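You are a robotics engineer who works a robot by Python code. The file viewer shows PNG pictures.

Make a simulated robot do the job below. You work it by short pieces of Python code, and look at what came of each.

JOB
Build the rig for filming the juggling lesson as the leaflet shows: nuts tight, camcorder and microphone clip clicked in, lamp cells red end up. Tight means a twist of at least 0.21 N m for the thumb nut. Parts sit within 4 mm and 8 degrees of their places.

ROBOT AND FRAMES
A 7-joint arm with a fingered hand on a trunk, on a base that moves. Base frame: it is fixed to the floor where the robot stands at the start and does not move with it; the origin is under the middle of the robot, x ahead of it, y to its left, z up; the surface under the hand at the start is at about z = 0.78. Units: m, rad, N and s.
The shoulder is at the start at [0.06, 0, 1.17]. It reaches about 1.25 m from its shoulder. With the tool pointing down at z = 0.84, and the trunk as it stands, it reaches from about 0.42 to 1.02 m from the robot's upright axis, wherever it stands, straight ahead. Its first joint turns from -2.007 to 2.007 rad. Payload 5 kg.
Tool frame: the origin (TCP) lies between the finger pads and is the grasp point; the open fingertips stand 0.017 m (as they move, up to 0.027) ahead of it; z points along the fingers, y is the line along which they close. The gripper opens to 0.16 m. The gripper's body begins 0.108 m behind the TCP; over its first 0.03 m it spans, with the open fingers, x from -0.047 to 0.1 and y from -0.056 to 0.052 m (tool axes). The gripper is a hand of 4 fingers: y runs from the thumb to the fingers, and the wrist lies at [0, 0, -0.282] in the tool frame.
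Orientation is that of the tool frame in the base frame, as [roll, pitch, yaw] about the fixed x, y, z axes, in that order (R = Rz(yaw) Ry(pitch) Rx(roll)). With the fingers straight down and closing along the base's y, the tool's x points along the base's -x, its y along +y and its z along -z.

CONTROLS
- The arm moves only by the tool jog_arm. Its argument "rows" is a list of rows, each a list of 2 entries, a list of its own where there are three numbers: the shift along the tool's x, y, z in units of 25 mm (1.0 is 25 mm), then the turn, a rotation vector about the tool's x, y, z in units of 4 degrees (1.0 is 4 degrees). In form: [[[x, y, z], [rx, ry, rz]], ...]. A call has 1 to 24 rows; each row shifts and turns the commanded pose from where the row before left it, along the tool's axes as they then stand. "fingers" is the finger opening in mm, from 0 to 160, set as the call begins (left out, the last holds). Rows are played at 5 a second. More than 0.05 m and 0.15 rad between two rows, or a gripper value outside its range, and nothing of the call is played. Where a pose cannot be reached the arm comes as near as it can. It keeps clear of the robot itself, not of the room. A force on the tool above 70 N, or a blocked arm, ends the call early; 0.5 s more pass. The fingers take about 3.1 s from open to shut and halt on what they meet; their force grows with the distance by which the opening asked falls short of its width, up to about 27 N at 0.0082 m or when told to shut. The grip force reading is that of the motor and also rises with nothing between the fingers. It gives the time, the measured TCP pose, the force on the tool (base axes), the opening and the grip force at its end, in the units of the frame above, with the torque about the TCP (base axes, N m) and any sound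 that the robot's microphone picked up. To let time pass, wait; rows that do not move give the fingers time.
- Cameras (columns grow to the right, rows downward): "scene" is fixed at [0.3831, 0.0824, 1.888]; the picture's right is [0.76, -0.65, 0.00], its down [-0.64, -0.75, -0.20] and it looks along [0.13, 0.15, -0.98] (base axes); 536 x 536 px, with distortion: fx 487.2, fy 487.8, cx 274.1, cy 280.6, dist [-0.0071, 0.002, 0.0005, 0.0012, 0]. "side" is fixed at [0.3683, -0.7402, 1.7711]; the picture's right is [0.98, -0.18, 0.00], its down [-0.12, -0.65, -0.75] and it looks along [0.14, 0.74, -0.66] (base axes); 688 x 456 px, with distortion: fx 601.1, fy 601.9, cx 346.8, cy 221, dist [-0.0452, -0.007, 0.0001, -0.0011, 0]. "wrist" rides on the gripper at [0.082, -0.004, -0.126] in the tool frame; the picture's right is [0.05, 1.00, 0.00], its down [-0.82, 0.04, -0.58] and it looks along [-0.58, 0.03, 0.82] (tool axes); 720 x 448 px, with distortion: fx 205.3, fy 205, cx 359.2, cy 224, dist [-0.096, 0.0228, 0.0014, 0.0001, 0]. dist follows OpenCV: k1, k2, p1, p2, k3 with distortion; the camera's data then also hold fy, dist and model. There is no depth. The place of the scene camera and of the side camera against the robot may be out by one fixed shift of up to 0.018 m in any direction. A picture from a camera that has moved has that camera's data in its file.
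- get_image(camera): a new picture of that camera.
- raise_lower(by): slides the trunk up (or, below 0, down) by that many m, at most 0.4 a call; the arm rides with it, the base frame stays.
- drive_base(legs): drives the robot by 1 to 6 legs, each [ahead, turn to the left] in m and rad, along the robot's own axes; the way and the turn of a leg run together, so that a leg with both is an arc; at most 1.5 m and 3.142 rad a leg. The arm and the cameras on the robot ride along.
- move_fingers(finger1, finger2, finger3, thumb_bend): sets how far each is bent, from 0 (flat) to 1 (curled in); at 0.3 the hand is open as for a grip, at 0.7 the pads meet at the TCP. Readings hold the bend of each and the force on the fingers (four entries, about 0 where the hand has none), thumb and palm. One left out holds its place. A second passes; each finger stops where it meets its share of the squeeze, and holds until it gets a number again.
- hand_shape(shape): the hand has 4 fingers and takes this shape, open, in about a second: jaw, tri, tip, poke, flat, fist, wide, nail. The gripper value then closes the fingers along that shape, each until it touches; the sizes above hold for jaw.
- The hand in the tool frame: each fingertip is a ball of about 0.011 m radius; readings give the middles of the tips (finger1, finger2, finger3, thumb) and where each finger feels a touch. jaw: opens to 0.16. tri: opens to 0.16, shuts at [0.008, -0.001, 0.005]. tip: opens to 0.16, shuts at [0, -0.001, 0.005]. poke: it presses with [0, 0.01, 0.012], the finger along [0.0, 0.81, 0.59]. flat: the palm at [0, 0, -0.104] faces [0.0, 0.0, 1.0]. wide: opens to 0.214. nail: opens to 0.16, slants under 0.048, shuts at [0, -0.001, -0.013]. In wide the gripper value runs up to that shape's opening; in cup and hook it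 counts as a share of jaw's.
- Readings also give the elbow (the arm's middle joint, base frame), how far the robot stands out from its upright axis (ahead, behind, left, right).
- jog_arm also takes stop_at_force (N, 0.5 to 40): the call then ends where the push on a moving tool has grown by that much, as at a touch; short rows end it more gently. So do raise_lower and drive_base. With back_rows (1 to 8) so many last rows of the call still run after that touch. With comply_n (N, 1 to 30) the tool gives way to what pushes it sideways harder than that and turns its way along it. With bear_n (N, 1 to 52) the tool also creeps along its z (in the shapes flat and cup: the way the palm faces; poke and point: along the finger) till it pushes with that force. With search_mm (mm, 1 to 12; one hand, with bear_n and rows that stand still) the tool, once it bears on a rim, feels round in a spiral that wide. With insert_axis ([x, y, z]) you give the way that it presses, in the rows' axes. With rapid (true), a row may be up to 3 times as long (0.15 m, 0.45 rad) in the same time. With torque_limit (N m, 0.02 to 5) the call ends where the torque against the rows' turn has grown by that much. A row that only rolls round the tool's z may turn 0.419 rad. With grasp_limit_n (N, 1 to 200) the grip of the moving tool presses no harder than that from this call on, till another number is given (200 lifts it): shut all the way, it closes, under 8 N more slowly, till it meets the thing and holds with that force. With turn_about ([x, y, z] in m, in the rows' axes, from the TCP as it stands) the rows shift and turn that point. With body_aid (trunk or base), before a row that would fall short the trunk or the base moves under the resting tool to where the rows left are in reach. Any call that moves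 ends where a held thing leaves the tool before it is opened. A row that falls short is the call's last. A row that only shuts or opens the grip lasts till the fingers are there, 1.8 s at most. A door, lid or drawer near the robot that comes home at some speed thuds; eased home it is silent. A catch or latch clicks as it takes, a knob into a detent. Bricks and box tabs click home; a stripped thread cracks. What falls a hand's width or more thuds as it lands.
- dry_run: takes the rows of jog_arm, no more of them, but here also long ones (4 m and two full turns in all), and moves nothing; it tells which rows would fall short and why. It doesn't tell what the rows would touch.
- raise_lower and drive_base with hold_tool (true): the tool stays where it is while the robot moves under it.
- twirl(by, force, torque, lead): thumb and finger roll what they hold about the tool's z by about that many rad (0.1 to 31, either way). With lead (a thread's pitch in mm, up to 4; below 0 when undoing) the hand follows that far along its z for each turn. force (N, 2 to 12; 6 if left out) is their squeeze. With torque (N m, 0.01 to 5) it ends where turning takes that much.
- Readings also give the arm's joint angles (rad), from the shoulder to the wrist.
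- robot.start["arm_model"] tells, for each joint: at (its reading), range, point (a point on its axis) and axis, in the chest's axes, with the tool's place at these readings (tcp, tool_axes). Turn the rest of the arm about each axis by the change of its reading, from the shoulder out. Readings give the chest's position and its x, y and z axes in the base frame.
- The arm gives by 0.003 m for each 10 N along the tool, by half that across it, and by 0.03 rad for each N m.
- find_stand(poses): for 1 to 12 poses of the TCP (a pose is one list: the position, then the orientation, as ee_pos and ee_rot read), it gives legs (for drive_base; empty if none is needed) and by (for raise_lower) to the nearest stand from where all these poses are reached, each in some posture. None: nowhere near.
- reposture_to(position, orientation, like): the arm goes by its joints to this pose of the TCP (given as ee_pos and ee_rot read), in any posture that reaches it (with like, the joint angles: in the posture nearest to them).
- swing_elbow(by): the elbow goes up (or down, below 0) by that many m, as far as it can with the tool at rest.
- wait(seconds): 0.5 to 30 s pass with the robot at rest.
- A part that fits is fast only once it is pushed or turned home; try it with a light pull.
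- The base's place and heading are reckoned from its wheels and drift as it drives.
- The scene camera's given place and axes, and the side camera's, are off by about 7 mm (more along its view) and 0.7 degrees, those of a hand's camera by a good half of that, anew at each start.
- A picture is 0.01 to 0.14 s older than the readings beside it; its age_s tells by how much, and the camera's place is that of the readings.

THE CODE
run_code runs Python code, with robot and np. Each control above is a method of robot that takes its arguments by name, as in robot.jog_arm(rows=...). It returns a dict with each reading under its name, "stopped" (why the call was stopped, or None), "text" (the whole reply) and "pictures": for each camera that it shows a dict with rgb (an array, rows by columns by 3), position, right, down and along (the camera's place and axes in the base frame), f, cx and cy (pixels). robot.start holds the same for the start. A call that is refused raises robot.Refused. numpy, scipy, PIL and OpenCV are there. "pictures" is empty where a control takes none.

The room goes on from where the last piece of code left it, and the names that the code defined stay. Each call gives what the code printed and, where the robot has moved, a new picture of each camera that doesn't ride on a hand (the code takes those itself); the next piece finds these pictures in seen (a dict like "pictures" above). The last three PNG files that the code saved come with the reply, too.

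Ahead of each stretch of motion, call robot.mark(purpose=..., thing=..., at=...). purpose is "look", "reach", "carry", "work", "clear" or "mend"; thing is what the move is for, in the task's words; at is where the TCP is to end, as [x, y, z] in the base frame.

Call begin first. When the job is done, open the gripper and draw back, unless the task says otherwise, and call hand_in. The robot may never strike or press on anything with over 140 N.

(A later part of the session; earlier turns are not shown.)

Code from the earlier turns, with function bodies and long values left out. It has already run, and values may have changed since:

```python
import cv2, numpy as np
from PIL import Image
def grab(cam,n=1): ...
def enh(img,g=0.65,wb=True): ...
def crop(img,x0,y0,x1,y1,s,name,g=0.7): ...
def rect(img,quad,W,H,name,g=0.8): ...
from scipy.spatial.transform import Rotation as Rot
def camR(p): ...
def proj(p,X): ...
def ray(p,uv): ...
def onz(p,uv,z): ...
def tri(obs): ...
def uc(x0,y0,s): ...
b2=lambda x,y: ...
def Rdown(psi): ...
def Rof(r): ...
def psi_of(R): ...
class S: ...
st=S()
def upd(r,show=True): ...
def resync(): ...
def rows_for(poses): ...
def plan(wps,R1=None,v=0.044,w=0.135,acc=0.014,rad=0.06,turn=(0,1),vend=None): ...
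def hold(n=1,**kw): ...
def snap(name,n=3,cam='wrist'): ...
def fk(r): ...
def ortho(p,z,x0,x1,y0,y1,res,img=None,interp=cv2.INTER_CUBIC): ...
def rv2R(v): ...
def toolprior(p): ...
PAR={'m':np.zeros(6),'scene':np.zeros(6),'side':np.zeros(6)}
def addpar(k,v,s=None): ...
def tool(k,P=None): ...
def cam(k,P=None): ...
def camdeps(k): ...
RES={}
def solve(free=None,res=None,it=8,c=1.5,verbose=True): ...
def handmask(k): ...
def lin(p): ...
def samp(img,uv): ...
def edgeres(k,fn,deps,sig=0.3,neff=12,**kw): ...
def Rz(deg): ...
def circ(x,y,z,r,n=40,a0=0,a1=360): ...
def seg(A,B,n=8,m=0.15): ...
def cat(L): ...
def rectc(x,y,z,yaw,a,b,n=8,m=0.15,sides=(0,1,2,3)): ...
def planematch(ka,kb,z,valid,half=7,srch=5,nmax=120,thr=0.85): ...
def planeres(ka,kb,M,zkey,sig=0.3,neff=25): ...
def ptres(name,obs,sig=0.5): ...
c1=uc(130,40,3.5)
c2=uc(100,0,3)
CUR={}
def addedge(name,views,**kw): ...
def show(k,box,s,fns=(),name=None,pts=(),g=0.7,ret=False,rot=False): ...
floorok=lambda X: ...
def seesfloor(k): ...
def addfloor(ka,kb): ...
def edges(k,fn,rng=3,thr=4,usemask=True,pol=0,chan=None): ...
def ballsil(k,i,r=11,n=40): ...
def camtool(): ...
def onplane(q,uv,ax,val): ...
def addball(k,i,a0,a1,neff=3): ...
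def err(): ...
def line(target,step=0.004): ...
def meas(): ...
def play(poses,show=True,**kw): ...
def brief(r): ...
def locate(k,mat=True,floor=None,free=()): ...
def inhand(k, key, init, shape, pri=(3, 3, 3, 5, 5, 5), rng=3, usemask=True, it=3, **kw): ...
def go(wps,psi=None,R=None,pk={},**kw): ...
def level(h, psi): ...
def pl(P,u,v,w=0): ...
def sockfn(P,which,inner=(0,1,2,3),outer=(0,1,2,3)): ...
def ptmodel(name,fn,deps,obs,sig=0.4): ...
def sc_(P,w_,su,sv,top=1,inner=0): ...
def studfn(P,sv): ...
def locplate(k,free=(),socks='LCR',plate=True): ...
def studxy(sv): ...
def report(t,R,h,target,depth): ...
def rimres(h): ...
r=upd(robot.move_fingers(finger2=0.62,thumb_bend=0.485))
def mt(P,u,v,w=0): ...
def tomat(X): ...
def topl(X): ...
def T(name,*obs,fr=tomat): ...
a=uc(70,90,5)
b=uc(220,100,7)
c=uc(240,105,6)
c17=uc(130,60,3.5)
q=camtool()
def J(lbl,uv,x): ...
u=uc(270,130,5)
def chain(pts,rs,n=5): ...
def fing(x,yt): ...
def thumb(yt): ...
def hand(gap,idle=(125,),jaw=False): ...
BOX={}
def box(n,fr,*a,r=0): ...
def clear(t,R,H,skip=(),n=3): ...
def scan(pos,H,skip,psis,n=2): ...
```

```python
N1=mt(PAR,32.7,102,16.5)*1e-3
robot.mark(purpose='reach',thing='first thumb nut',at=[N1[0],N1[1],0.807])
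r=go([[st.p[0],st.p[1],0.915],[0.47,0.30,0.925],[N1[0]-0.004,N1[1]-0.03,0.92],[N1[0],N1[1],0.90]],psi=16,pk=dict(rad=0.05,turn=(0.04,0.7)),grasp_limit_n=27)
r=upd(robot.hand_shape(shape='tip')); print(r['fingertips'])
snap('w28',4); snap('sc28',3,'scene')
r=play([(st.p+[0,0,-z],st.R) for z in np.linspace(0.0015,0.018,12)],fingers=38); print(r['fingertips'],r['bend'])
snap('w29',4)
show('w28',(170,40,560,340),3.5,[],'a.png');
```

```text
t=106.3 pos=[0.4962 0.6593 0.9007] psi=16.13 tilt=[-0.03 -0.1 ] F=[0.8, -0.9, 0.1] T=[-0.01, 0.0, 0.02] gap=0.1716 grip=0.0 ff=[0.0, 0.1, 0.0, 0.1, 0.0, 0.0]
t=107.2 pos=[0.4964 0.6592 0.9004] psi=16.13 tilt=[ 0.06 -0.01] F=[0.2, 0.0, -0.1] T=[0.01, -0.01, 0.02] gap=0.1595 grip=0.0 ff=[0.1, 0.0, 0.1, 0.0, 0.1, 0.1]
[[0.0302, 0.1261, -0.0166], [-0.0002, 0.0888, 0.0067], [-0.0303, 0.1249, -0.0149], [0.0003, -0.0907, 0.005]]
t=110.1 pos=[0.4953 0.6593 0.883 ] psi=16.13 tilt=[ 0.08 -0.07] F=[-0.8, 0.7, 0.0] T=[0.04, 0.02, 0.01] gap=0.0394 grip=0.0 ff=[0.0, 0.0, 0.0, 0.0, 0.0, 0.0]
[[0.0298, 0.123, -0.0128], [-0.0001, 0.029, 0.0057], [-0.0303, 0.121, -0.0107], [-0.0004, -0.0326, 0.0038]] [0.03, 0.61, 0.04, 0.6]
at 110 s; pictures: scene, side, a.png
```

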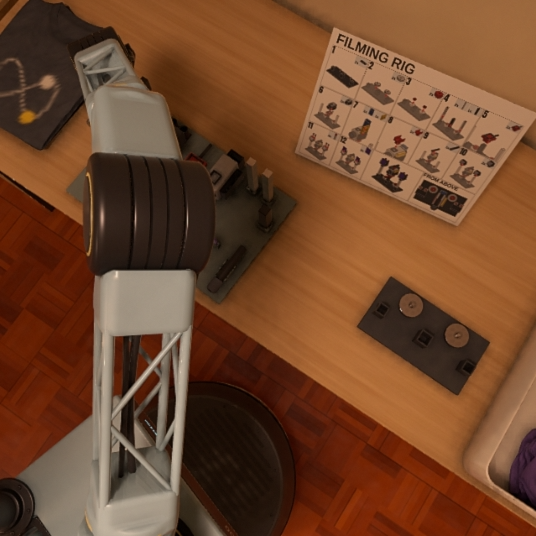

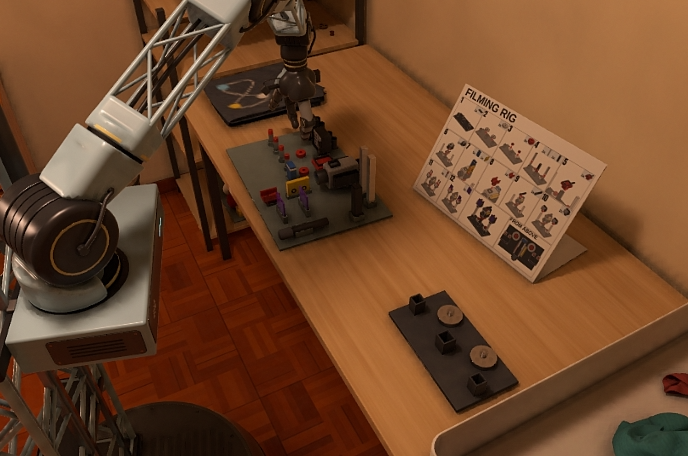

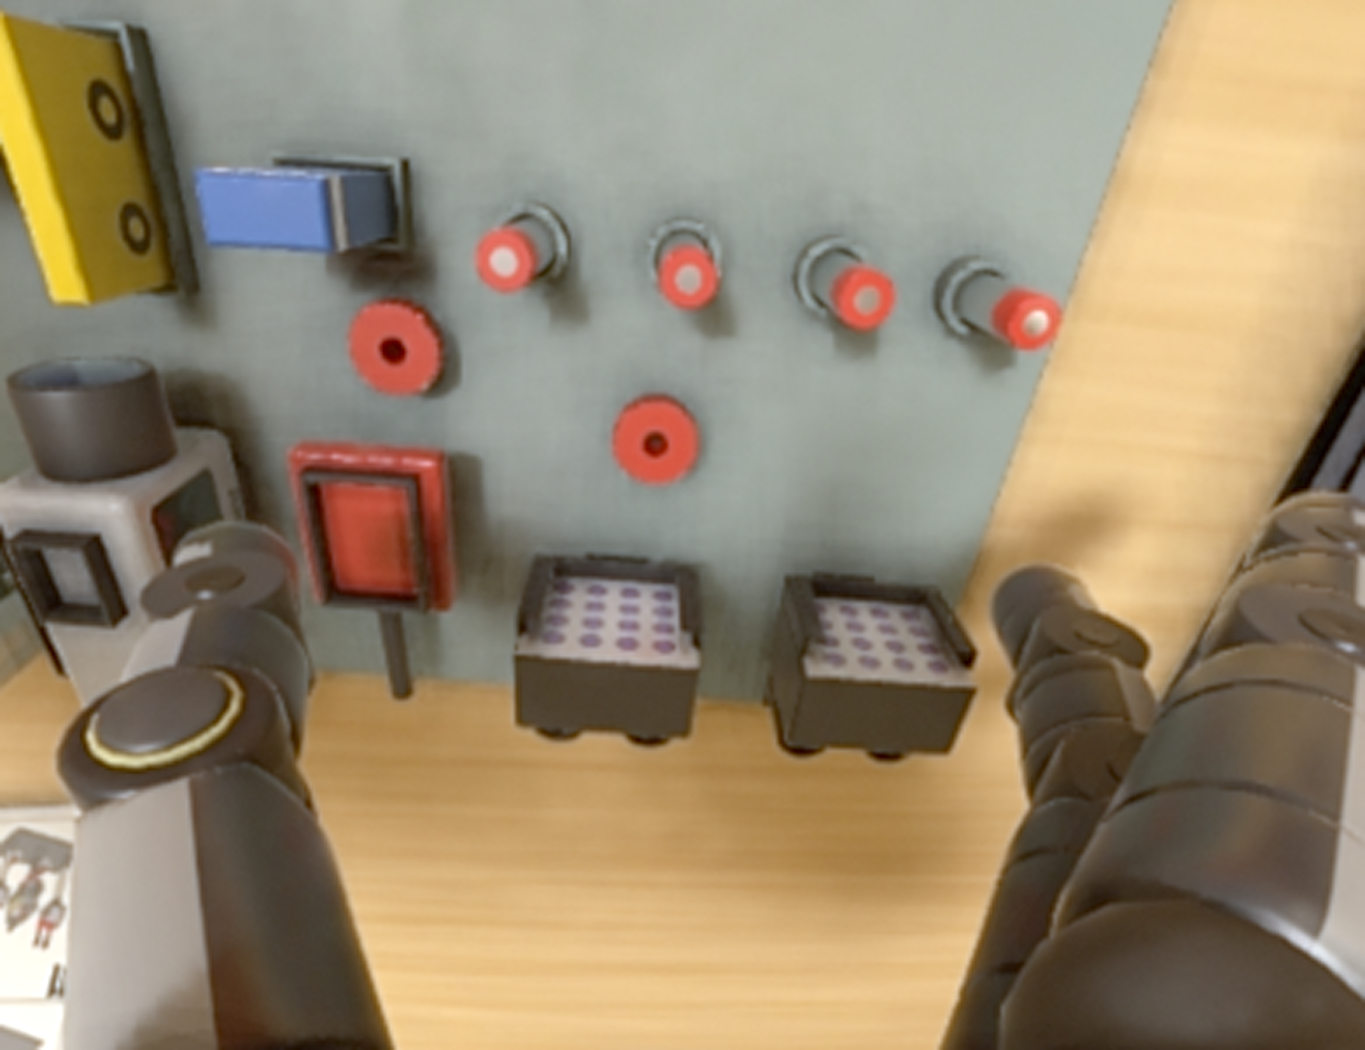

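```python
addpar('nut1',PAR['p_nut1'][:2]); addpar('nut2',PAR['p_nut2'][:2]); addpar('nuts',[802.5,13.3]); addpar('cells',[835.5,7])
RED=[1,-1,0]
for n_ in('nut1','nut2'): CUR[n_]=(lambda P,n_=n_:circ(*P[n_],*P['nuts'],n=30),[n_,'nuts'])
for i,v in enumerate((194.4,149.5,104.8,60)):
    n_=f'cell{i+1}'; addpar(n_,mt(PAR,-22.3,v)[:2]); CUR[n_]=(lambda P,n_=n_:circ(*P[n_],*P['cells'],n=20),[n_,'cells'])
def farside(name,k):
    # keep only the rim that is a true silhouette of the top face (facing away from the camera)
    fn,deps=CUR[name]; X,T=fn(PAR); c=X.mean(0); d=(X-c)[:,:2]; v=(c-cam(k)['position'])[:2]; keep=d@v>-0.1*np.linalg.norm(d,axis=1)*np.linalg.norm(v) if np.linalg.norm(v)>0.015 else np.ones(len(X),bool)
    return (lambda P:tuple(z[keep] for z in fn(P))),deps
u=uc(170,40,3.5)
ptres('p_nut1',[('w28',u(656,443))]); ptres('p_nut2',[('w28',u(394,350))]); ptres('p_cell1',[('w28',u(1037,322))]); ptres('p_cell4',[('w28',u(503,261))])
ptres('p_nut1',[('w17',c17(885,825))]); ptres('p_nut2',[('w17',c17(653,781))]); ptres('p_cell4',[('w17',c17(774,809))])
for it in range(3):
    addedge('mat',['w28','w29'],neff=25,sig=0.4,chan=[1,-1,-0.5],thr=2.5,rng=4)
    for k in('w28','w29','w1'):
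        for n_ in('nut1','nut2'): RES[f'e_{n_}_{k}']=edgeres(k,*farside(n_,k),rng=2.5,chan=RED,neff=8)
    for k in('w28','w29','w17'):
        for i in range(4): RES[f'e_cell{i+1}_{k}']=edgeres(k,*farside(f'cell{i+1}',k),rng=2,chan=RED,neff=5)
    if it==0: addfloor('w28','w29'); addfloor('w28','w2'); addfloor('w28','sc0')
    solve()
for k in('m','mat','nut1','nut2','nuts','cells','cell1','cell2','cell3','cell4','p_nut1','p_nut2','p_cell1','v_w28','v_w29'): print(k,PAR[k].round(1),solve.sd[k].round(1))
c3=uc(170,60,3.5)
T('l2 topFL',('w28',u(699,668)),('w2',c2(1028,895))); T('l2 topFR',('w28',u(515,655)),('w2',c2(915,935)))
T('l2 botFL',('w28',u(697,566)),('w2',c2(990,806)),('w17',c17(918,897))); T('l2 botFR',('w28',u(535,556)),('w2',c2(887,843)),('w17',c17(779,897)))
T('l2 sleeve L',('w28',u(648,556)),('w2',c2(955,797)),('w17',c17(869,865)))
T('l1 botFR',('w28',u(785,576)),('w3',c3(561,903)))
show('w29',(230,60,520,270),5,['nut1','nut2','cell1','cell2','cell3','cell4','mat'],'a.png');
```

```text
floor w28 w29 0; floor w28 w2 0; floor w28 sc0 0; rms(sig) 1.03 4174
rms(sig) 1.03 4181
rms(sig) 1.03 4181
m [-1.4  0.4 -2.8 -5.   6.6 -1.7] [0.3 0.2 0.5 0.5 0.6 0.7]
mat [487.7 551.4 786.6  13.7 299.8 459.9] [0.3 0.3 0.5 0.  0.3 0.4]
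nut1 [495.1 658.4] [0.6 0.3]
nut2 [492.3 572.9] [0.6 0.4]
nuts [802.6  13.7] [1.1 0.1]
cells [837.5   6.8] [0.6 0.1]
cell1 [419.9 735.8] [0.4 0.4]
cell2 [430.6 692.2] [0.4 0.3]
cell3 [441.2 648.7] [0.4 0.3]
cell4 [451.8 604.9] [0.4 0.3]
p_nut1 [494.8 658.6 803.5] [0.7 0.5 1. ]
p_nut2 [492.2 573.3 803.3] [0.7 0.4 1. ]
p_cell1 [419.6 735.7 837.2] [0.5 0.7 1.3]
v_w28 [ 0.2  0.  -0.3  0.6  0.1  0.3] [0.3 0.2 0.2 0.8 1.  0.9]
v_w29 [-0.2 -0.6 -0.6  0.8  0.6  0.2] [0.3 0.2 0.2 0.8 1.  0.9]
l2 topFL [ 83.  121.1  69. ] res 0.8
l2 topFR [83.6 66.2 68.6] res 1.3
l2 botFL [ 73.4 120.7  22.6] res 0.8
l2 botFR [74.9 65.  20.7] res 0.8
l2 sleeve L [ 81.7 104.1   2.3] res 0.5
l1 botFR [ 73.9 152.2  22.3] res 0.2
at 110 s; pictures: a.png
```

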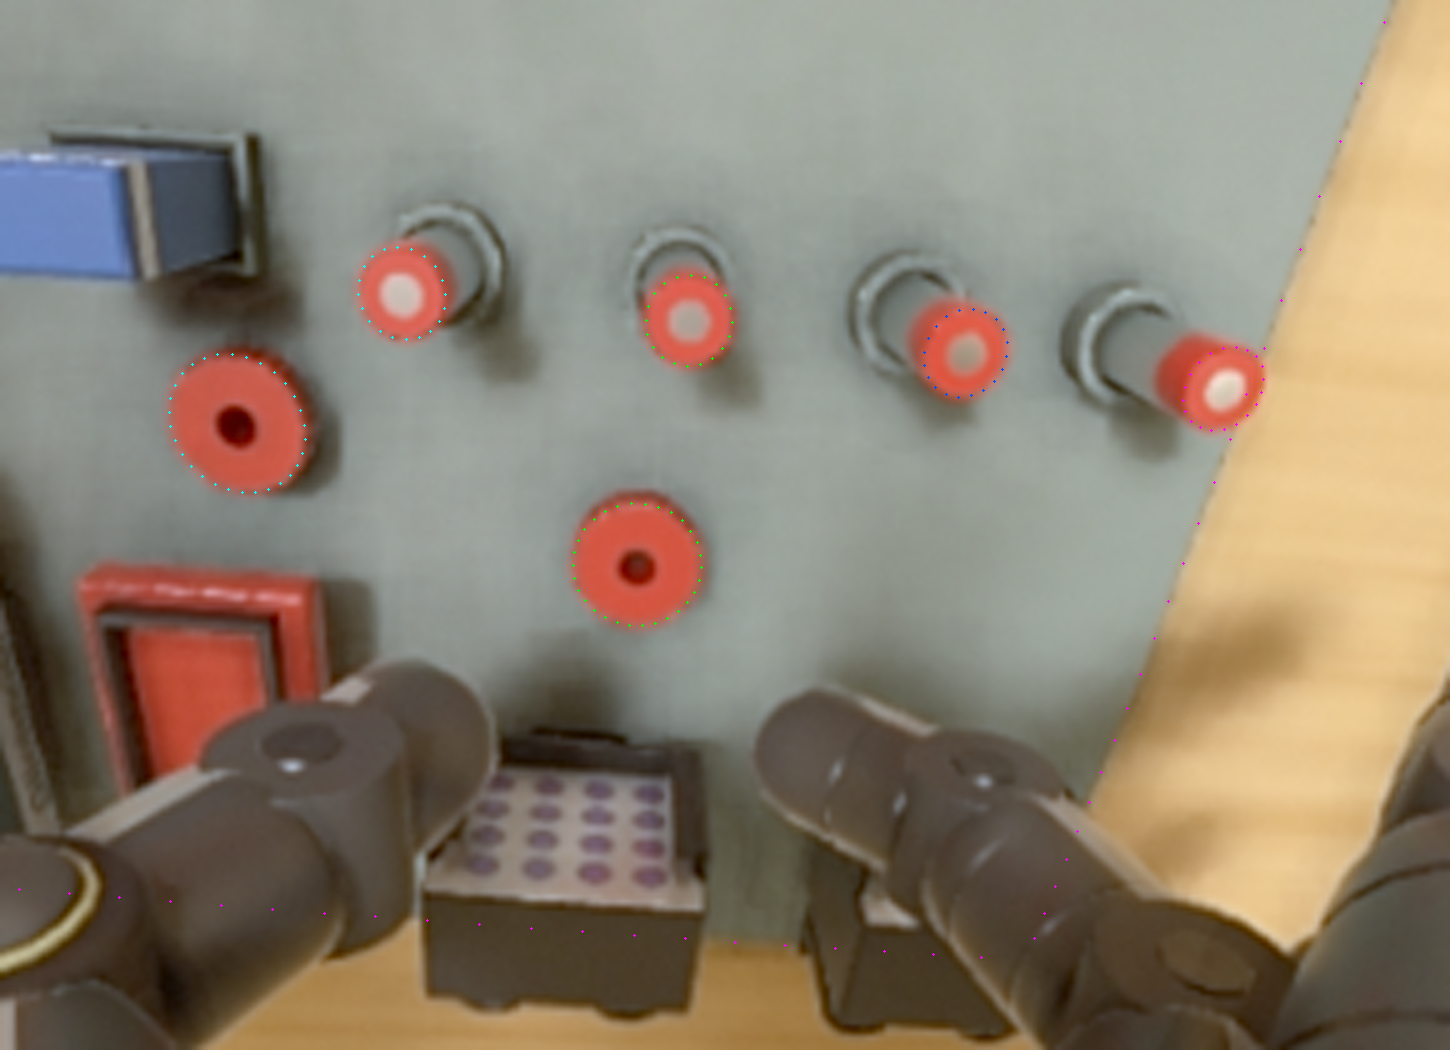

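```python
def ease(p1,R1=None,v=0.005,n0=0):
    p0,R0=st.p.copy(),st.R; p1=np.array(p1,float); R1=R0 if R1 is None else R1
    n=max(1,int(np.ceil(abs(p1[2]-p0[2])/v))); rv=Rot.from_matrix(R0.T@R1).as_rotvec(); out=[]
    for i in range(n):
        f=(i+1)/n; g=min(1,(i+1)/max(n0,1)) if n0 else f
        out.append((np.r_[p0[:2]+(p1[:2]-p0[:2])*g,p0[2]+(p1[2]-p0[2])*f],R0@rv2R(rv*g)))
    return out
t,R=tool('w29'); e=t-st.p; print(e)
N=np.r_[PAR['nut1'],PAR['nuts'][0]]*1e-3
tg=np.r_[N[:2],0.8075]-e
r=play(ease(tg,Rdown(17),0.005,3),stop_at_force=2.5)
snap('w30',3); t,R=locate('w30'); print(t,t-st.p,R.T@(N-t),r['fingertips'])
show('w30',(270,150,450,280),4,['nut1'],'a.png');
```

```text
[0.0006 0.0001 0.0014]
t=113.9 pos=[0.4941 0.6577 0.8076] psi=17.11 tilt=[-0.06  0.02] F=[-0.5, -0.1, 0.3] T=[-0.01, 0.03, 0.02] gap=0.0388 grip=0.0 ff=[0.1, 0.0, 0.0, 0.0, 0.1, 0.1]
[0.4947 0.6574 0.8076] [ 0.0003 -0.0009  0.0015] [-0.0006  0.0009  0.0049] [[0.0304, 0.1249, -0.0151], [-0.0001, 0.029, 0.0057], [-0.0304, 0.1248, -0.0149], [0.0003, -0.0327, 0.0037]]
at 114 s; pictures: scene, side, a.png
```

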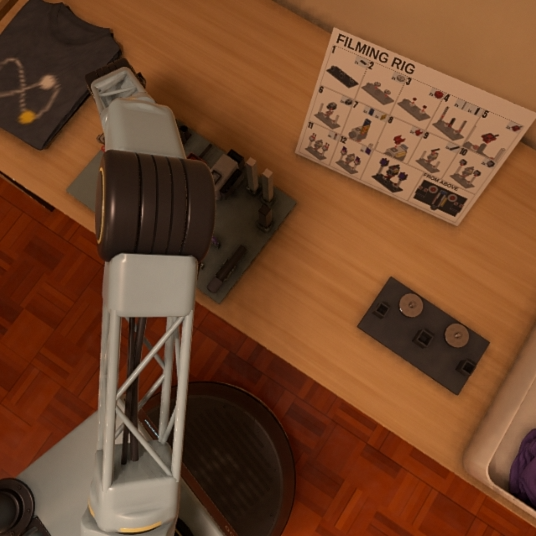

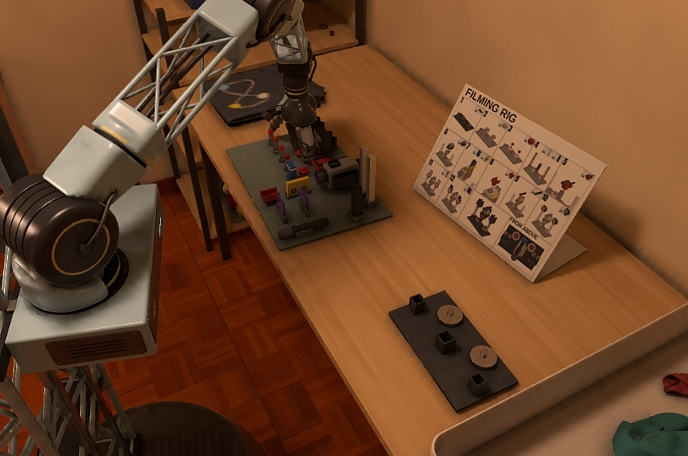

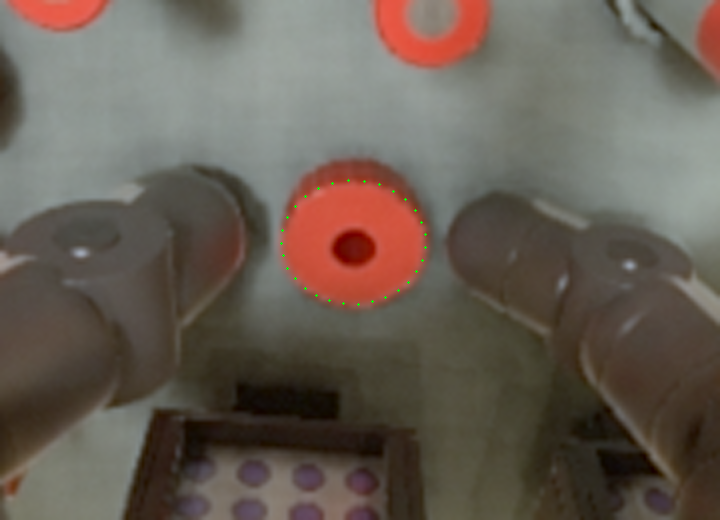

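```python
r=hold(1,fingers=0,grasp_limit_n=7); print(r['fingertips'])
NUT=cat([circ(0,0,0,13.7,36,-100,100)])
snap('w31',2); h=inhand('w31','h31',[-0.6,0,4.9,0,0,0],NUT,pri=(2,2,0.5,1,1,.1),chan=RED,usemask=False,rng=2.5)
robot.mark(purpose='carry',thing='first thumb nut',at=[0.7206,0.0152,0.837])
p0=st.p.copy()
r=play([(p0+[0,0,z],st.R) for z in(0.004,0.012,0.026,0.044,0.062,0.076,0.085)]); print(r['fingertips'])
if not r['stopped']:
    S_=studxy(1); Rl=Rdown(-5); tg=S_+[0,0,0.016+0.008]-Rl@h[:3]*1e-3; print(tg)
    r=go([[p0[0]-0.005,p0[1]-0.02,0.925],[0.475,0.33,0.93],[tg[0],tg[1],0.90],tg],R=Rl,pk=dict(rad=0.05,turn=(0.1,0.85))); print(r['fingertips'])
    snap('w32',4); t,R=locplate('w32'); h=inhand('w32','h32',h,NUT,pri=(2,2,0.5,1,1,.1),chan=RED,usemask=False,rng=2.5); d=report(t,R,h,S_,0.016)
    show('w32',(200,60,540,290),4,['plate','h32',lambda P:studfn(P,1),lambda P:studfn(P,-1),'sockC_','sockR_','sockL_'],'a.png');
```

```text
t=115.4 pos=[0.4943 0.6578 0.8078] psi=17.11 tilt=[-0.06  0.02] F=[-0.8, 0.0, 0.5] T=[0.0, 0.01, 0.0] gap=0.0238 grip=7.1 ff=[0.0, 5.9, 0.0, 0.1, 5.9, 0.0] || mean force: [-0.13, -0.01, -0.02] | touch: [-, [-0.0005, 0.0135, 0.0058], -, [-0.0014, -0.0144, 0.0039]]
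[[0.0305, 0.1138, -0.0058], [0.0002, 0.021, 0.0058], [-0.0298, 0.1096, -0.0028], [-0.0001, -0.025, 0.0034]]
h31 [-0.64 -0.82  5.31  0.34 -0.34  0.  ] [0.39 0.14 0.48 0.95 0.96 0.1 ] n 36 med 0.37
t=117.3 pos=[0.4954 0.6591 0.8932] psi=17.11 tilt=[-0.1   0.13] F=[-0.3, -0.5, 0.1] T=[-0.01, 0.03, 0.0] gap=0.0237 grip=6.4 ff=[0.0, 5.9, 0.0, 0.0, 5.9, 0.0] || touch: [-, [0.0004, 0.0127, 0.0056], -, [-0.001, -0.014, 0.0042]]
[[0.0296, 0.094, 0.0041], [0.0002, 0.021, 0.0058], [-0.0309, 0.0954, 0.0054], [-0.0001, -0.025, 0.0034]]
[0.7207 0.0159 0.8458]
t=121.8 pos=[0.7201 0.015  0.846 ] psi=-5.02 tilt=[-0.27  0.17] F=[1.4, 0.1, 1.1] T=[-0.02, -0.02, 0.03] gap=0.0235 grip=7.6 ff=[0.0, 6.0, 0.0, 0.1, 6.0, 0.1] || touch: [-, [0.0003, 0.0134, 0.0069], -, [-0.0011, -0.0136, 0.0035]]
[[0.0296, 0.094, 0.0041], [0.0002, 0.021, 0.0058], [-0.0299, 0.0938, 0.0047], [-0.0001, -0.025, 0.0034]]
h32 [-0.84 -0.78  5.73  0.66 -0.81 -0.  ] [0.39 0.14 0.48 0.95 0.96 0.1 ] n 36 med 0.5
tip-target mm [-0.4 -1.2  7.5] tilt [-0.5  0.7] yaw -5.1 tcp-cmd [-0.7 -1.1 -0. ]
at 122 s; pictures: scene, side, a.png
```

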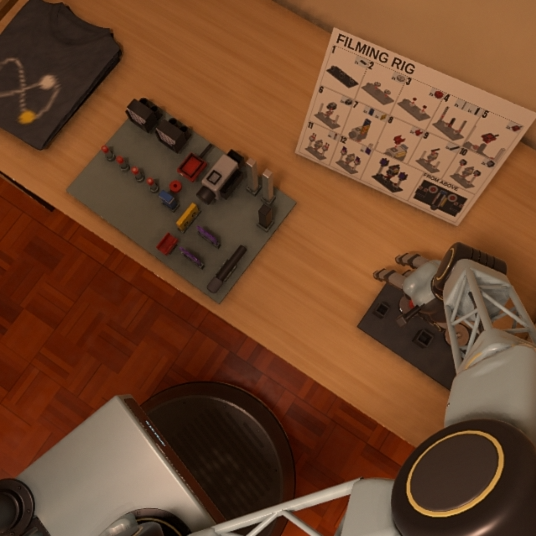

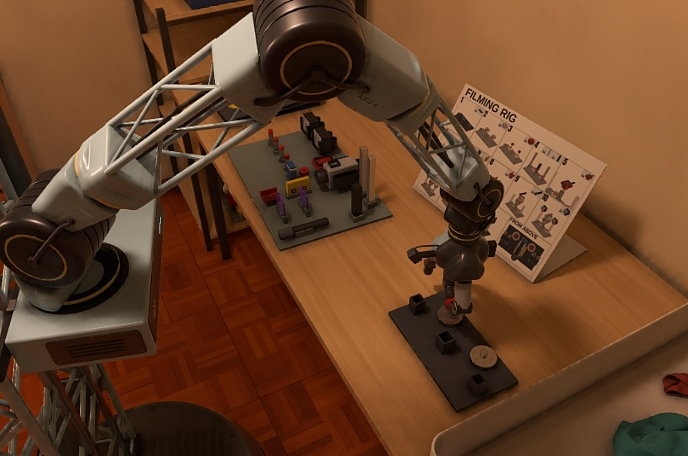

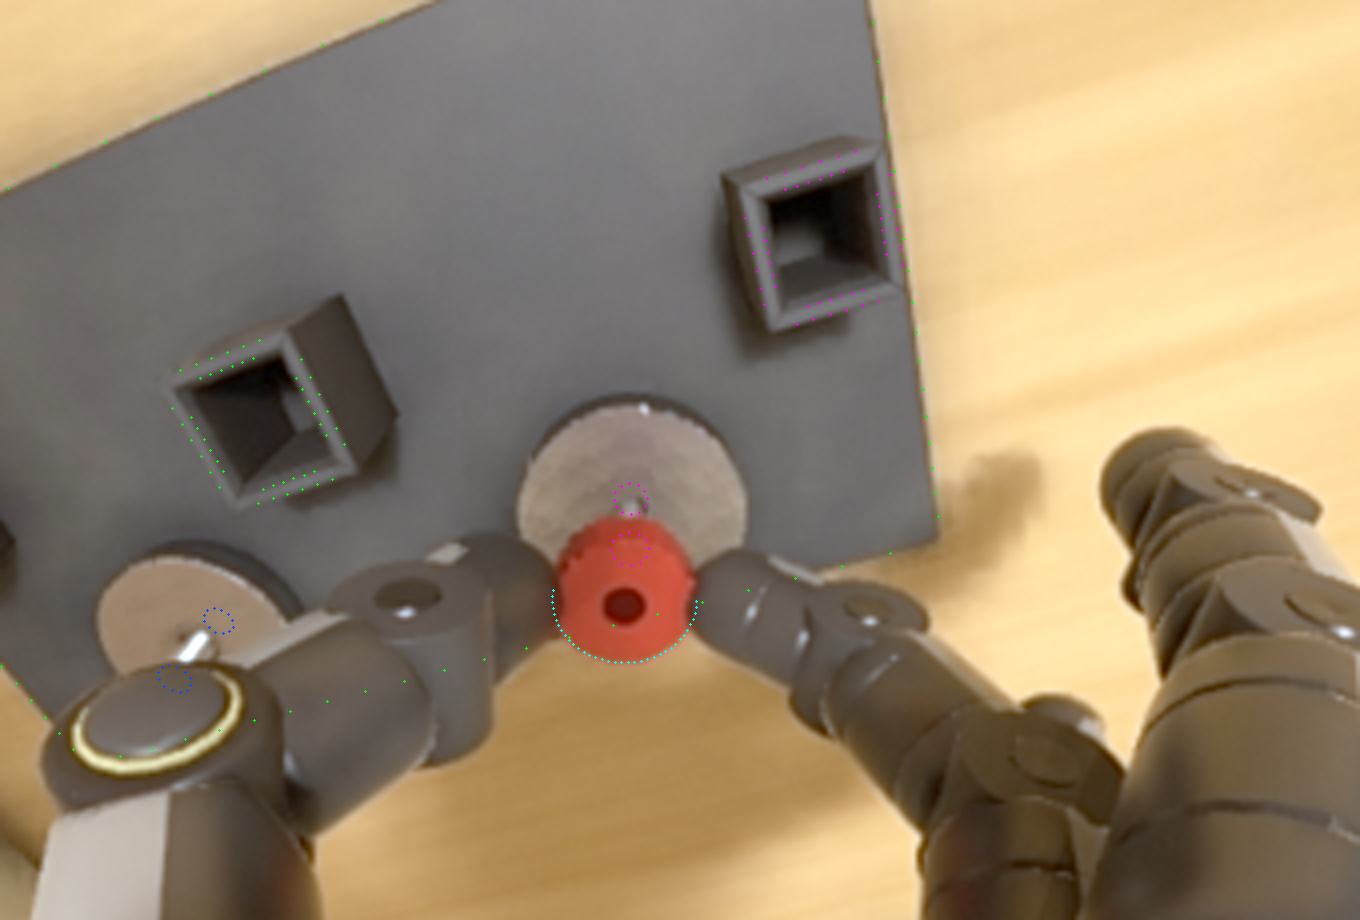

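```python
NUT=cat([circ(0,0,0,13.7,30,-75,75),circ(0,0,-15.5,13.7,16,130,230),circ(0,0,0,4.0,12)])
h1=inhand('w31','h31',[-0.6,-0.8,5,0,0,0],NUT,pri=(2,2,0.5,1,4,.1),chan=RED,usemask=False,rng=2)
h=inhand('w32','h32',[-0.6,-0.8,5,0,0,0],NUT,pri=(2,2,0.5,1,4,.1),chan=RED,usemask=False,rng=2); d=report(t,R,h,S_,0.016)
p0=st.p.copy()-np.r_[d[:2],0]
r=play([(p0+[0,0,-z],st.R) for z in(0.002,0.004,0.006,0.0075,0.009,0.011,0.013,0.015,0.017,0.019,0.021,0.023)],stop_at_force=2.5); print(p0-st.p)
snap('w33',3); t,R=locplate('w33'); h=inhand('w33','h33',h,NUT,pri=(2,2,1,1,4,.1),chan=RED,usemask=False,rng=2); d=report(t,R,h,S_,0.016)
show('w33',(280,140,440,270),5,['h33',lambda P:studfn(P,1)],'a.png');
```

```text
h31 [-0.91 -0.79  5.33  0.55  0.87 -0.  ] [0.31 0.09 0.46 0.79 0.97 0.1 ] n 44 med 0.34
h32 [-1.04 -0.79  5.34  0.35  2.09 -0.  ] [0.32 0.09 0.47 0.77 0.94 0.1 ] n 42 med 0.62
tip-target mm [-1.  -1.1  8. ] tilt [2.4 0.1] yaw -5.1 tcp-cmd [-0.7 -1.1 -0. ]
t=124.5 pos=[0.7217 0.0162 0.8292] psi=-5.02 tilt=[-0.27  0.17] F=[-2.6, -0.5, -0.9] T=[0.02, 0.03, 0.01] gap=0.0231 grip=7.0 ff=[0.0, 5.5, 0.0, 0.0, 6.8, 0.1] || touch: [-, [-0.0004, 0.0118, 0.0062], -, [-0.0007, -0.0148, 0.0053]] | stopped in row 11: the force on the tool changed by as much as was asked; the commanded pose now lies on the row's line, as far along as the tool got
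[0.     0.     0.0166]
h33 [-2.68 -1.52 10.53  0.56 -6.49  0.  ] [0.41 0.11 0.56 0.77 1.04 0.1 ] n 58 med 1.06
tip-target mm [  4.4  -0.8 -14.1] tilt [-6.1  1.1] yaw -5.1 tcp-cmd [-0.2 -0.7 -0.3]
at 125 s; pictures: scene, side, a.png
```

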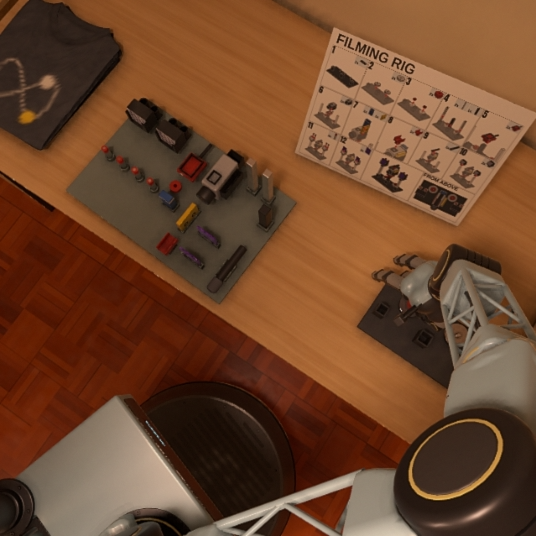

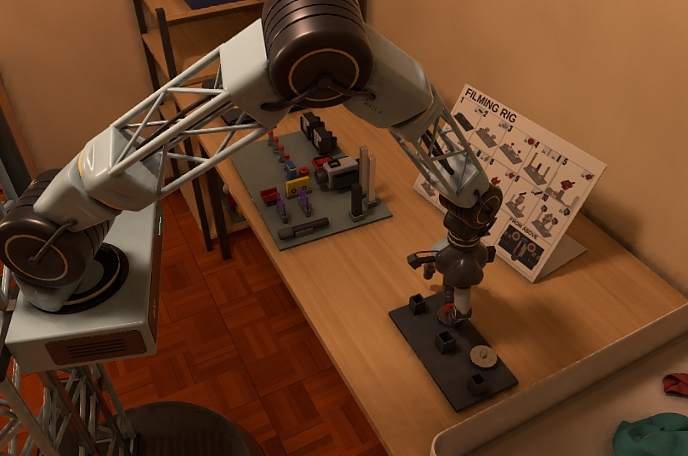

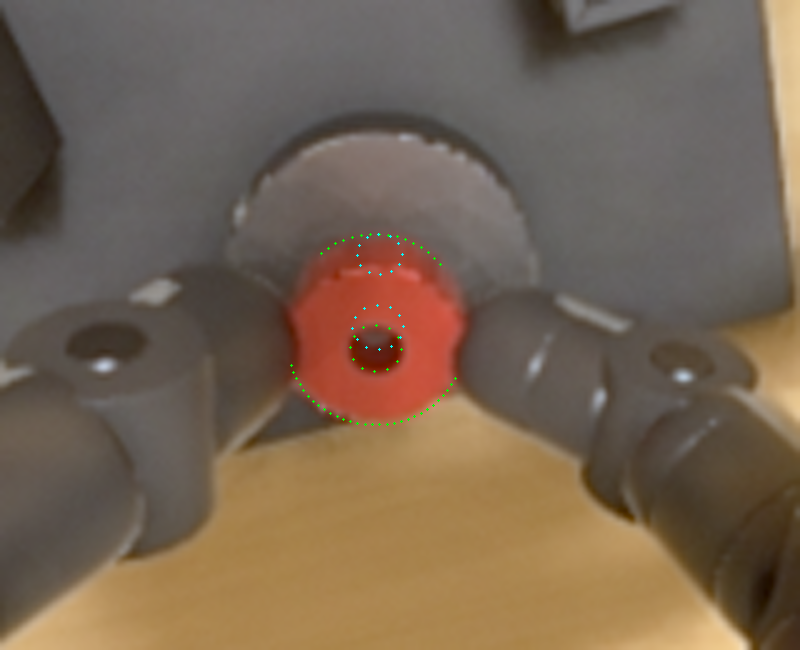

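```python
robot.mark(purpose='work',thing='first thumb nut',at=[0.7212,0.016,0.824])
r=upd(robot.twirl(by=9.4,lead=1.5,torque=0.12,force=6)); print(r['fingertips'])
st.p=meas()
snap('w34',3); t,R=locplate('w34')
addpar('nL',[*S_[:2]*1e3,822],[0.5,0.5,10]); CUR['nL']=(lambda P:cat([circ(*P['nL'],13.7,40,-100-5,100-5),circ(*P['nL'],4,12)]),['nL'])
for it in range(3):
    rs={'a':edgeres('w34',*CUR['nL'],rng=3,chan=RED,usemask=False)}; solve(free=['nL'],res=rs,verbose=False)
print(PAR['nL'],t)
show('w34',(280,140,440,270),5,['nL',lambda P:studfn(P,1)],'a.png');
```

```text
t=143.5 pos=[0.7219 0.0152 0.8292] psi=174.21 tilt=[0.03 0.26] F=[-0.3, -0.4, 0.1] T=[-0.03, -0.02, 0.0] gap=0.0344 grip=0.1 ff=[0.0, 0.0, 0.0, 0.1, 0.1, 0.0] || mean force: [-0.03, -0.15, 0.23] | fingers rolled: 3.543 | strokes: 3
[[0.03, 0.125, -0.0149], [-0.0007, 0.0281, 0.0065], [-0.0297, 0.1158, -0.007], [0.0001, -0.0298, 0.0047]]
[720.9614  15.03   821.1442] [0.7233 0.0153 0.8288]
at 144 s; pictures: scene, side, a.png
```

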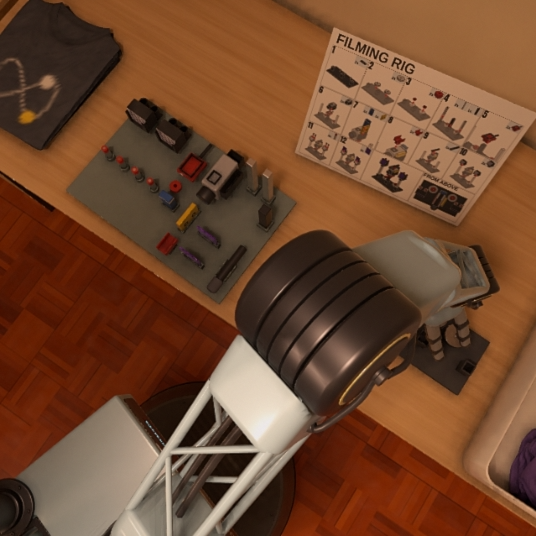

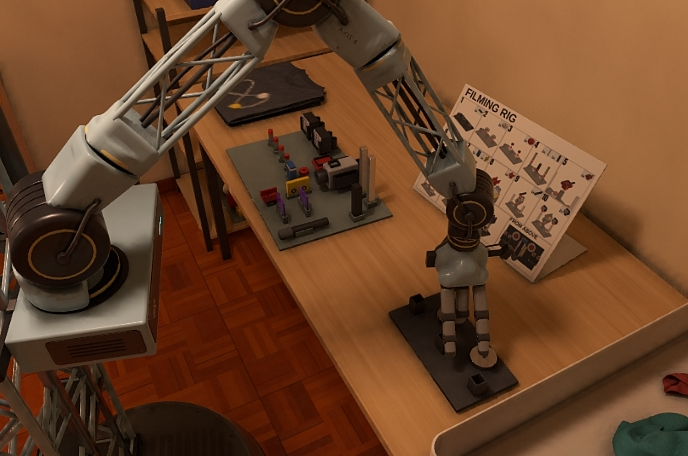

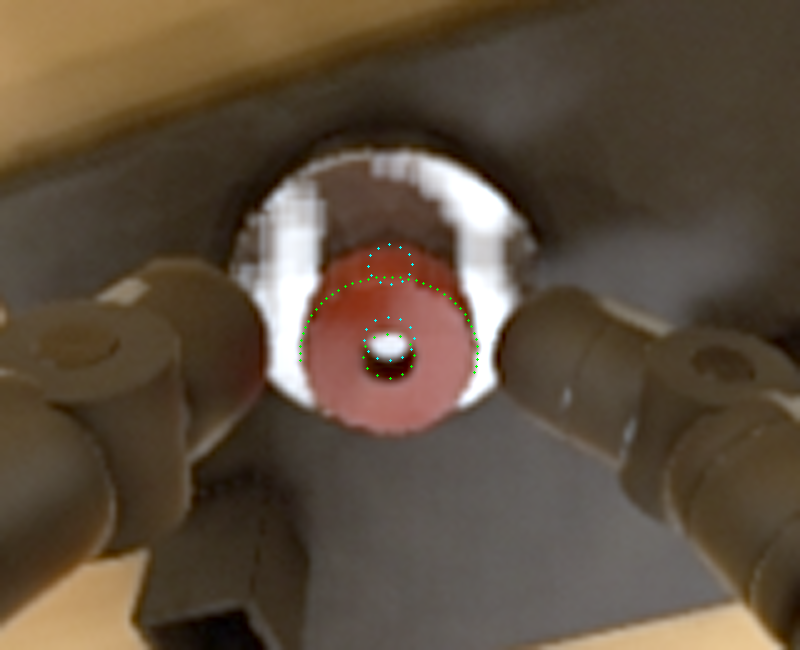

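```python
print(st.r['text'])
snap('sd34',3,'side')
print(PAR['v_w34'], [np.median(np.abs(RES[k][1](PAR)[0])).round(2) for k in RES if k.endswith('_w34') and len(RES[k][1](PAR)[0])])
A=show('w34',(130,30,560,330),2,['plate','sockC_','sockL_','sockR_'])
B=show('sd34',(380,270,530,420),4,['plate'])
Image.fromarray(np.hstack([A,B])).save('a.png')
```

```text
time_s: 143.5
ee_pos: [0.7219, 0.0152, 0.8292]
ee_rot: [-3.137, 0.0, -0.101]
contact_force: [-0.3, -0.4, 0.1]
mean force: [-0.03, -0.15, 0.23]
wrist_torque: [-0.03, -0.02, 0.0]
finger_gap: 0.0344
grip_force: 0.1
shape: tip
bend: [0.02, 0.62, 0.08, 0.61]
finger forces: [0.0, 0.0, 0.0, 0.1, 0.1, 0.0]
fingertips: [[0.03, 0.125, -0.0149], [-0.0007, 0.0281, 0.0065], [-0.0297, 0.1158, -0.007], [0.0001, -0.0298, 0.0047]]
joint angles: [-0.276, 0.836, -0.339, 1.801, 0.475, 0.583, 1.311]
elbow: [0.4482, 0.0948, 1.4729]
trunk travel left (down, up): [-0.525, 0.465]
robot x, y, heading: [-0.0029, 0.0, 0.002]
stands out: [0.829, 0.31, 0.35, 0.35]
chest position: [-0.0, 0.0011, 1.1697]
chest axes: [[1.0, 0.0, -0.0001], [0.0, 1.0, -0.0001], [0.0001, 0.0001, 1.0]]
fingers rolled: 3.543
strokes: 3
stopped: the twist at the wrist rose to the torque asked for
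[ 0.8188 -0.8667 -0.089   0.4679  1.3387  1.5824] [np.float64(0.7), np.float64(0.8)]
at 144 s; pictures: a.png
```

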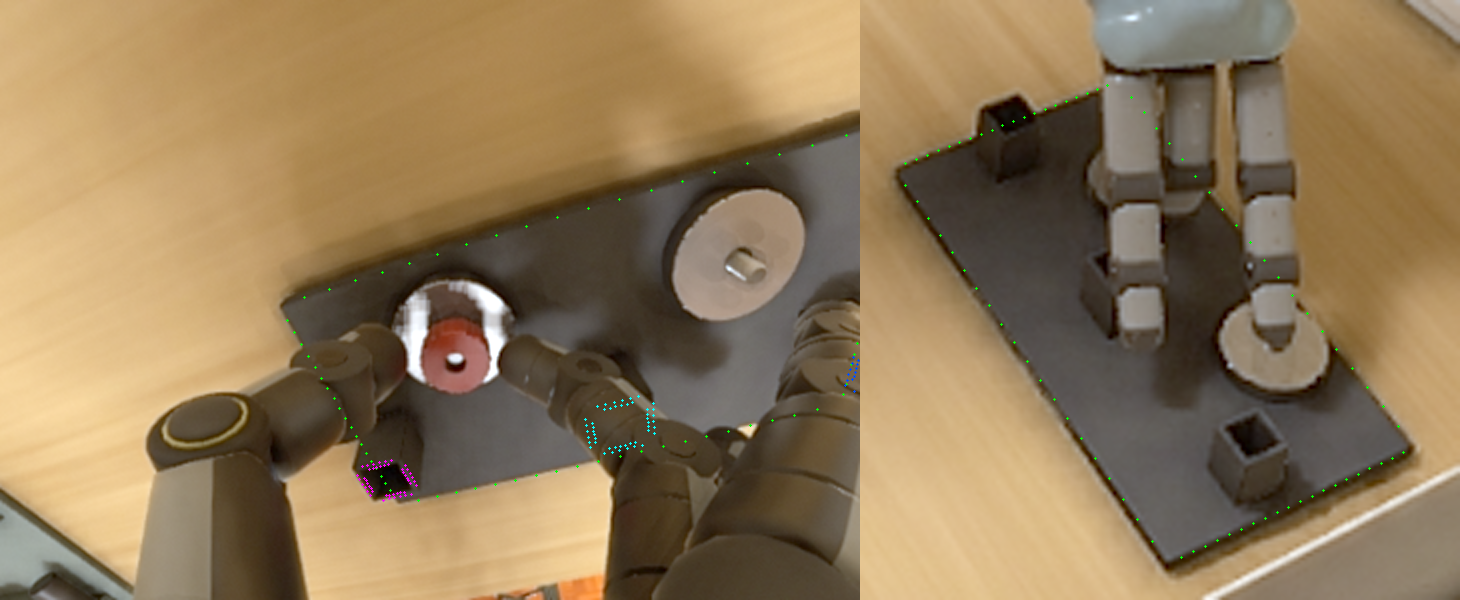

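```python
del RES['e_sockC__w34'], RES['e_sockR__w34']
solve(); 
for k in('m','plate','sockC','sockS','stud','v_w34','v_w33','v_w32','v_w26'): print(k,PAR[k].round(1),solve.sd[k].round(1))
def nutfit(k,sv,z0):
    key='n_'+k; S_=studxy(sv); addpar(key,[*S_[:2]*1e3,z0],[0.3,0.3,10]); a0=psi_of(tool(k)[1])
    CUR[key]=(lambda P:cat([circ(*P[key],13.7,30,a0-70,a0+70),circ(*P[key],4,12)]),[key])
    for it in range(3):
        rs={'a':edgeres(k,*CUR[key],rng=3,chan=RED,usemask=False)}; solve(free=[key],res=rs,verbose=False)
    print(key,PAR[key].round(1),'tcp',tool(k)[0],'cmd',st.p); return PAR[key]
nutfit('w33',1,823); nutfit('w34',1,822)
A=show('w33',(320,170,400,250),8,['n_w33']);B=show('w34',(320,170,400,250),8,['n_w34']); Image.fromarray(np.hstack([A,B])).save('a.png')
```

```text
rms(sig) 1.04 4625
m [-1.2  0.5 -2.8 -5.   6.1 -1.8] [0.2 0.2 0.4 0.5 0.6 0.7]
plate [700.8 -50.4 790.1  14.9 139.5 260.2] [0.2 0.3 0.6 0.1 0.3 0.6]
sockC [-13.7  34.6  28.2  23.4] [0.1 0.3 0.2 0.2]
sockS [-13.7 108.3  34.9  24.3  19.4] [0.1 0.2 0.2 0.1 0.1]
stud [36.5 58.3 26.5  4. ] [   0.5    0.5    1.1 1000. ]
v_w34 [ 0.4 -0.4 -0.1  0.5  1.3  1. ] [0.4 0.4 0.3 1.2 1.1 1. ]
v_w33 [ 0.2 -0.1  0.2 -0.2  0.1  0.4] [0.2 0.2 0.3 1.  1.1 0.8]
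v_w32 [-0.5 -0.3 -0.1 -0.3  0.2 -0.5] [0.2 0.2 0.3 1.  1.2 0.8]
v_w26 [ 0.2  0.5  0.1  1.2  0.  -0.1] [0.2 0.2 0.2 1.  1.1 0.8]
n_w33 [721.2  15.1 822.9] tcp [0.7215 0.0165 0.8289] cmd [0.7224 0.0158 0.8293]
n_w34 [721.1  15.3 822.9] tcp [0.7229 0.0157 0.8288] cmd [0.7224 0.0158 0.8293]
at 144 s; pictures: a.png
```

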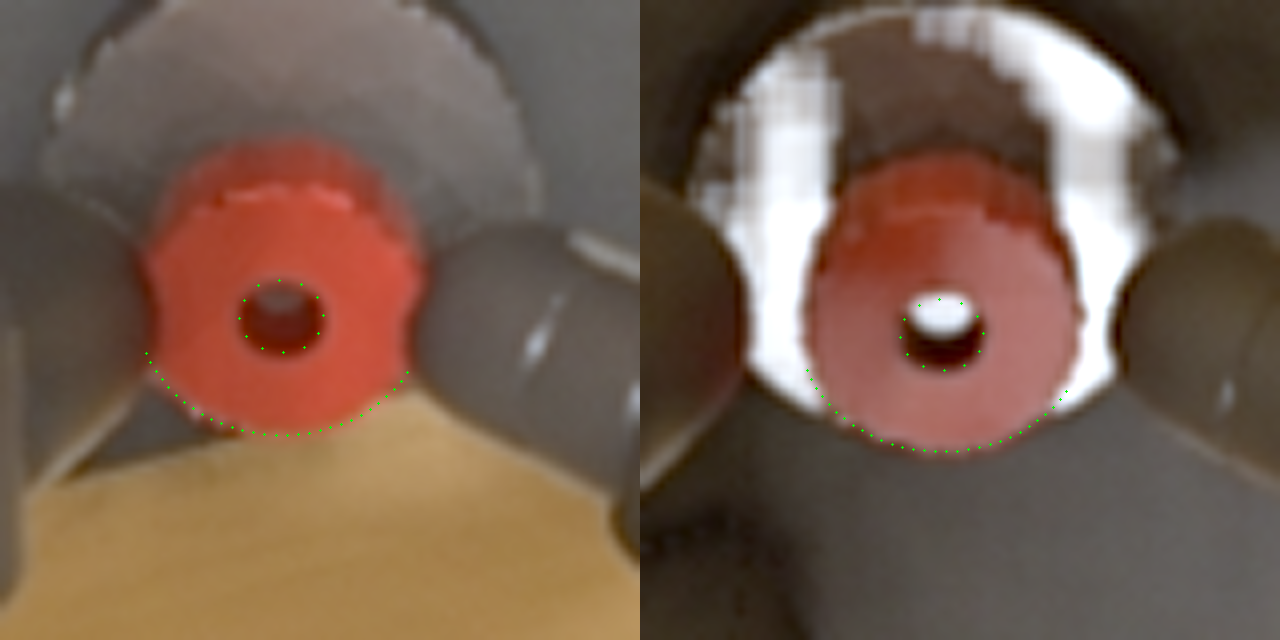

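```python
def spin(dpsi,step=23.5,**kw):
    n=int(np.ceil(abs(dpsi)/step)); R0=st.R.copy()
    return play([(st.p,R0@rv2R([0,0,-np.radians(dpsi)*(i+1)/n])) for i in range(n)],**kw)
def q7(): return st.r['joint angles'][6]
st.R=Rdown(174.2); S_=studxy(1); e=tool('w34')[0]-st.p
play([(np.r_[S_[:2]-e[:2],0.8275-e[2]],st.R)],show=False,fingers=36)
r=spin(211); print(q7(),r['fingertips'])
snap('w35',2); locplate('w35'); nutfit('w35',1,822)
r=hold(1,fingers=20,grasp_limit_n=14); print(r['fingertips'])
r=spin(-150,torque_limit=0.1); print(q7(),r['fingertips'])
snap('w36',2); locplate('w36',socks='L'); nutfit('w36',1,822)
A=show('w35',(320,170,400,250),6,['n_w35']);B=show('w36',(320,170,400,250),6,['n_w36']); Image.fromarray(np.hstack([A,B])).save('a.png')
```

```text
t=146.7 pos=[0.7195 0.0152 0.8276] psi=25.88 tilt=[0.04 0.31] F=[0.7, -0.5, 0.3] T=[0.02, 0.05, 0.02] gap=0.0366 grip=0.0 ff=[0.0, 0.1, 0.0, 0.0, 0.0, 0.0]
-1.461 [[0.03, 0.125, -0.0149], [-0.0007, 0.0297, 0.0056], [-0.0299, 0.1247, -0.0157], [0.0001, -0.0298, 0.0047]]
n_w35 [721.2  15.2 822. ] tcp [0.7198 0.0153 0.8273] cmd [0.7205 0.0155 0.828 ]
t=148.2 pos=[0.7194 0.0153 0.8274] psi=25.47 tilt=[-0.06  0.26] F=[-0.1, -1.0, -0.3] T=[0.03, -0.03, 0.01] gap=0.0251 grip=13.0 ff=[0.0, 11.5, 0.1, 0.0, 12.3, 0.0] || mean force: [0.19, -0.34, 0.05] | touch: [-, [-0.0003, 0.0138, 0.0046], -, [0.0003, -0.0143, 0.0037]]
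[[0.0294, 0.1091, -0.0027], [-0.0002, 0.021, 0.0051], [-0.0305, 0.1085, -0.0034], [0.0004, -0.0239, 0.0044]]
t=150.1 pos=[0.7215 0.0152 0.8269] psi=-124.94 tilt=[0.03 0.4 ] F=[0.0, 1.7, -0.5] T=[0.0, -0.01, 0.02] gap=0.0241 grip=13.9 ff=[0.0, 11.3, 0.0, 0.0, 12.2, 0.1] || touch: [-, [0.0002, 0.0125, 0.0059], -, [0.0, -0.0146, 0.0038]]
0.503 [[0.0296, 0.0975, 0.0039], [0.0, 0.0214, 0.0066], [-0.0297, 0.0971, 0.003], [0.0004, -0.0239, 0.0044]]
n_w36 [721.1  15.3 823.1] tcp [0.7216 0.0154 0.8272] cmd [0.7205 0.0155 0.828 ]
at 150 s; pictures: scene, side, a.png
```

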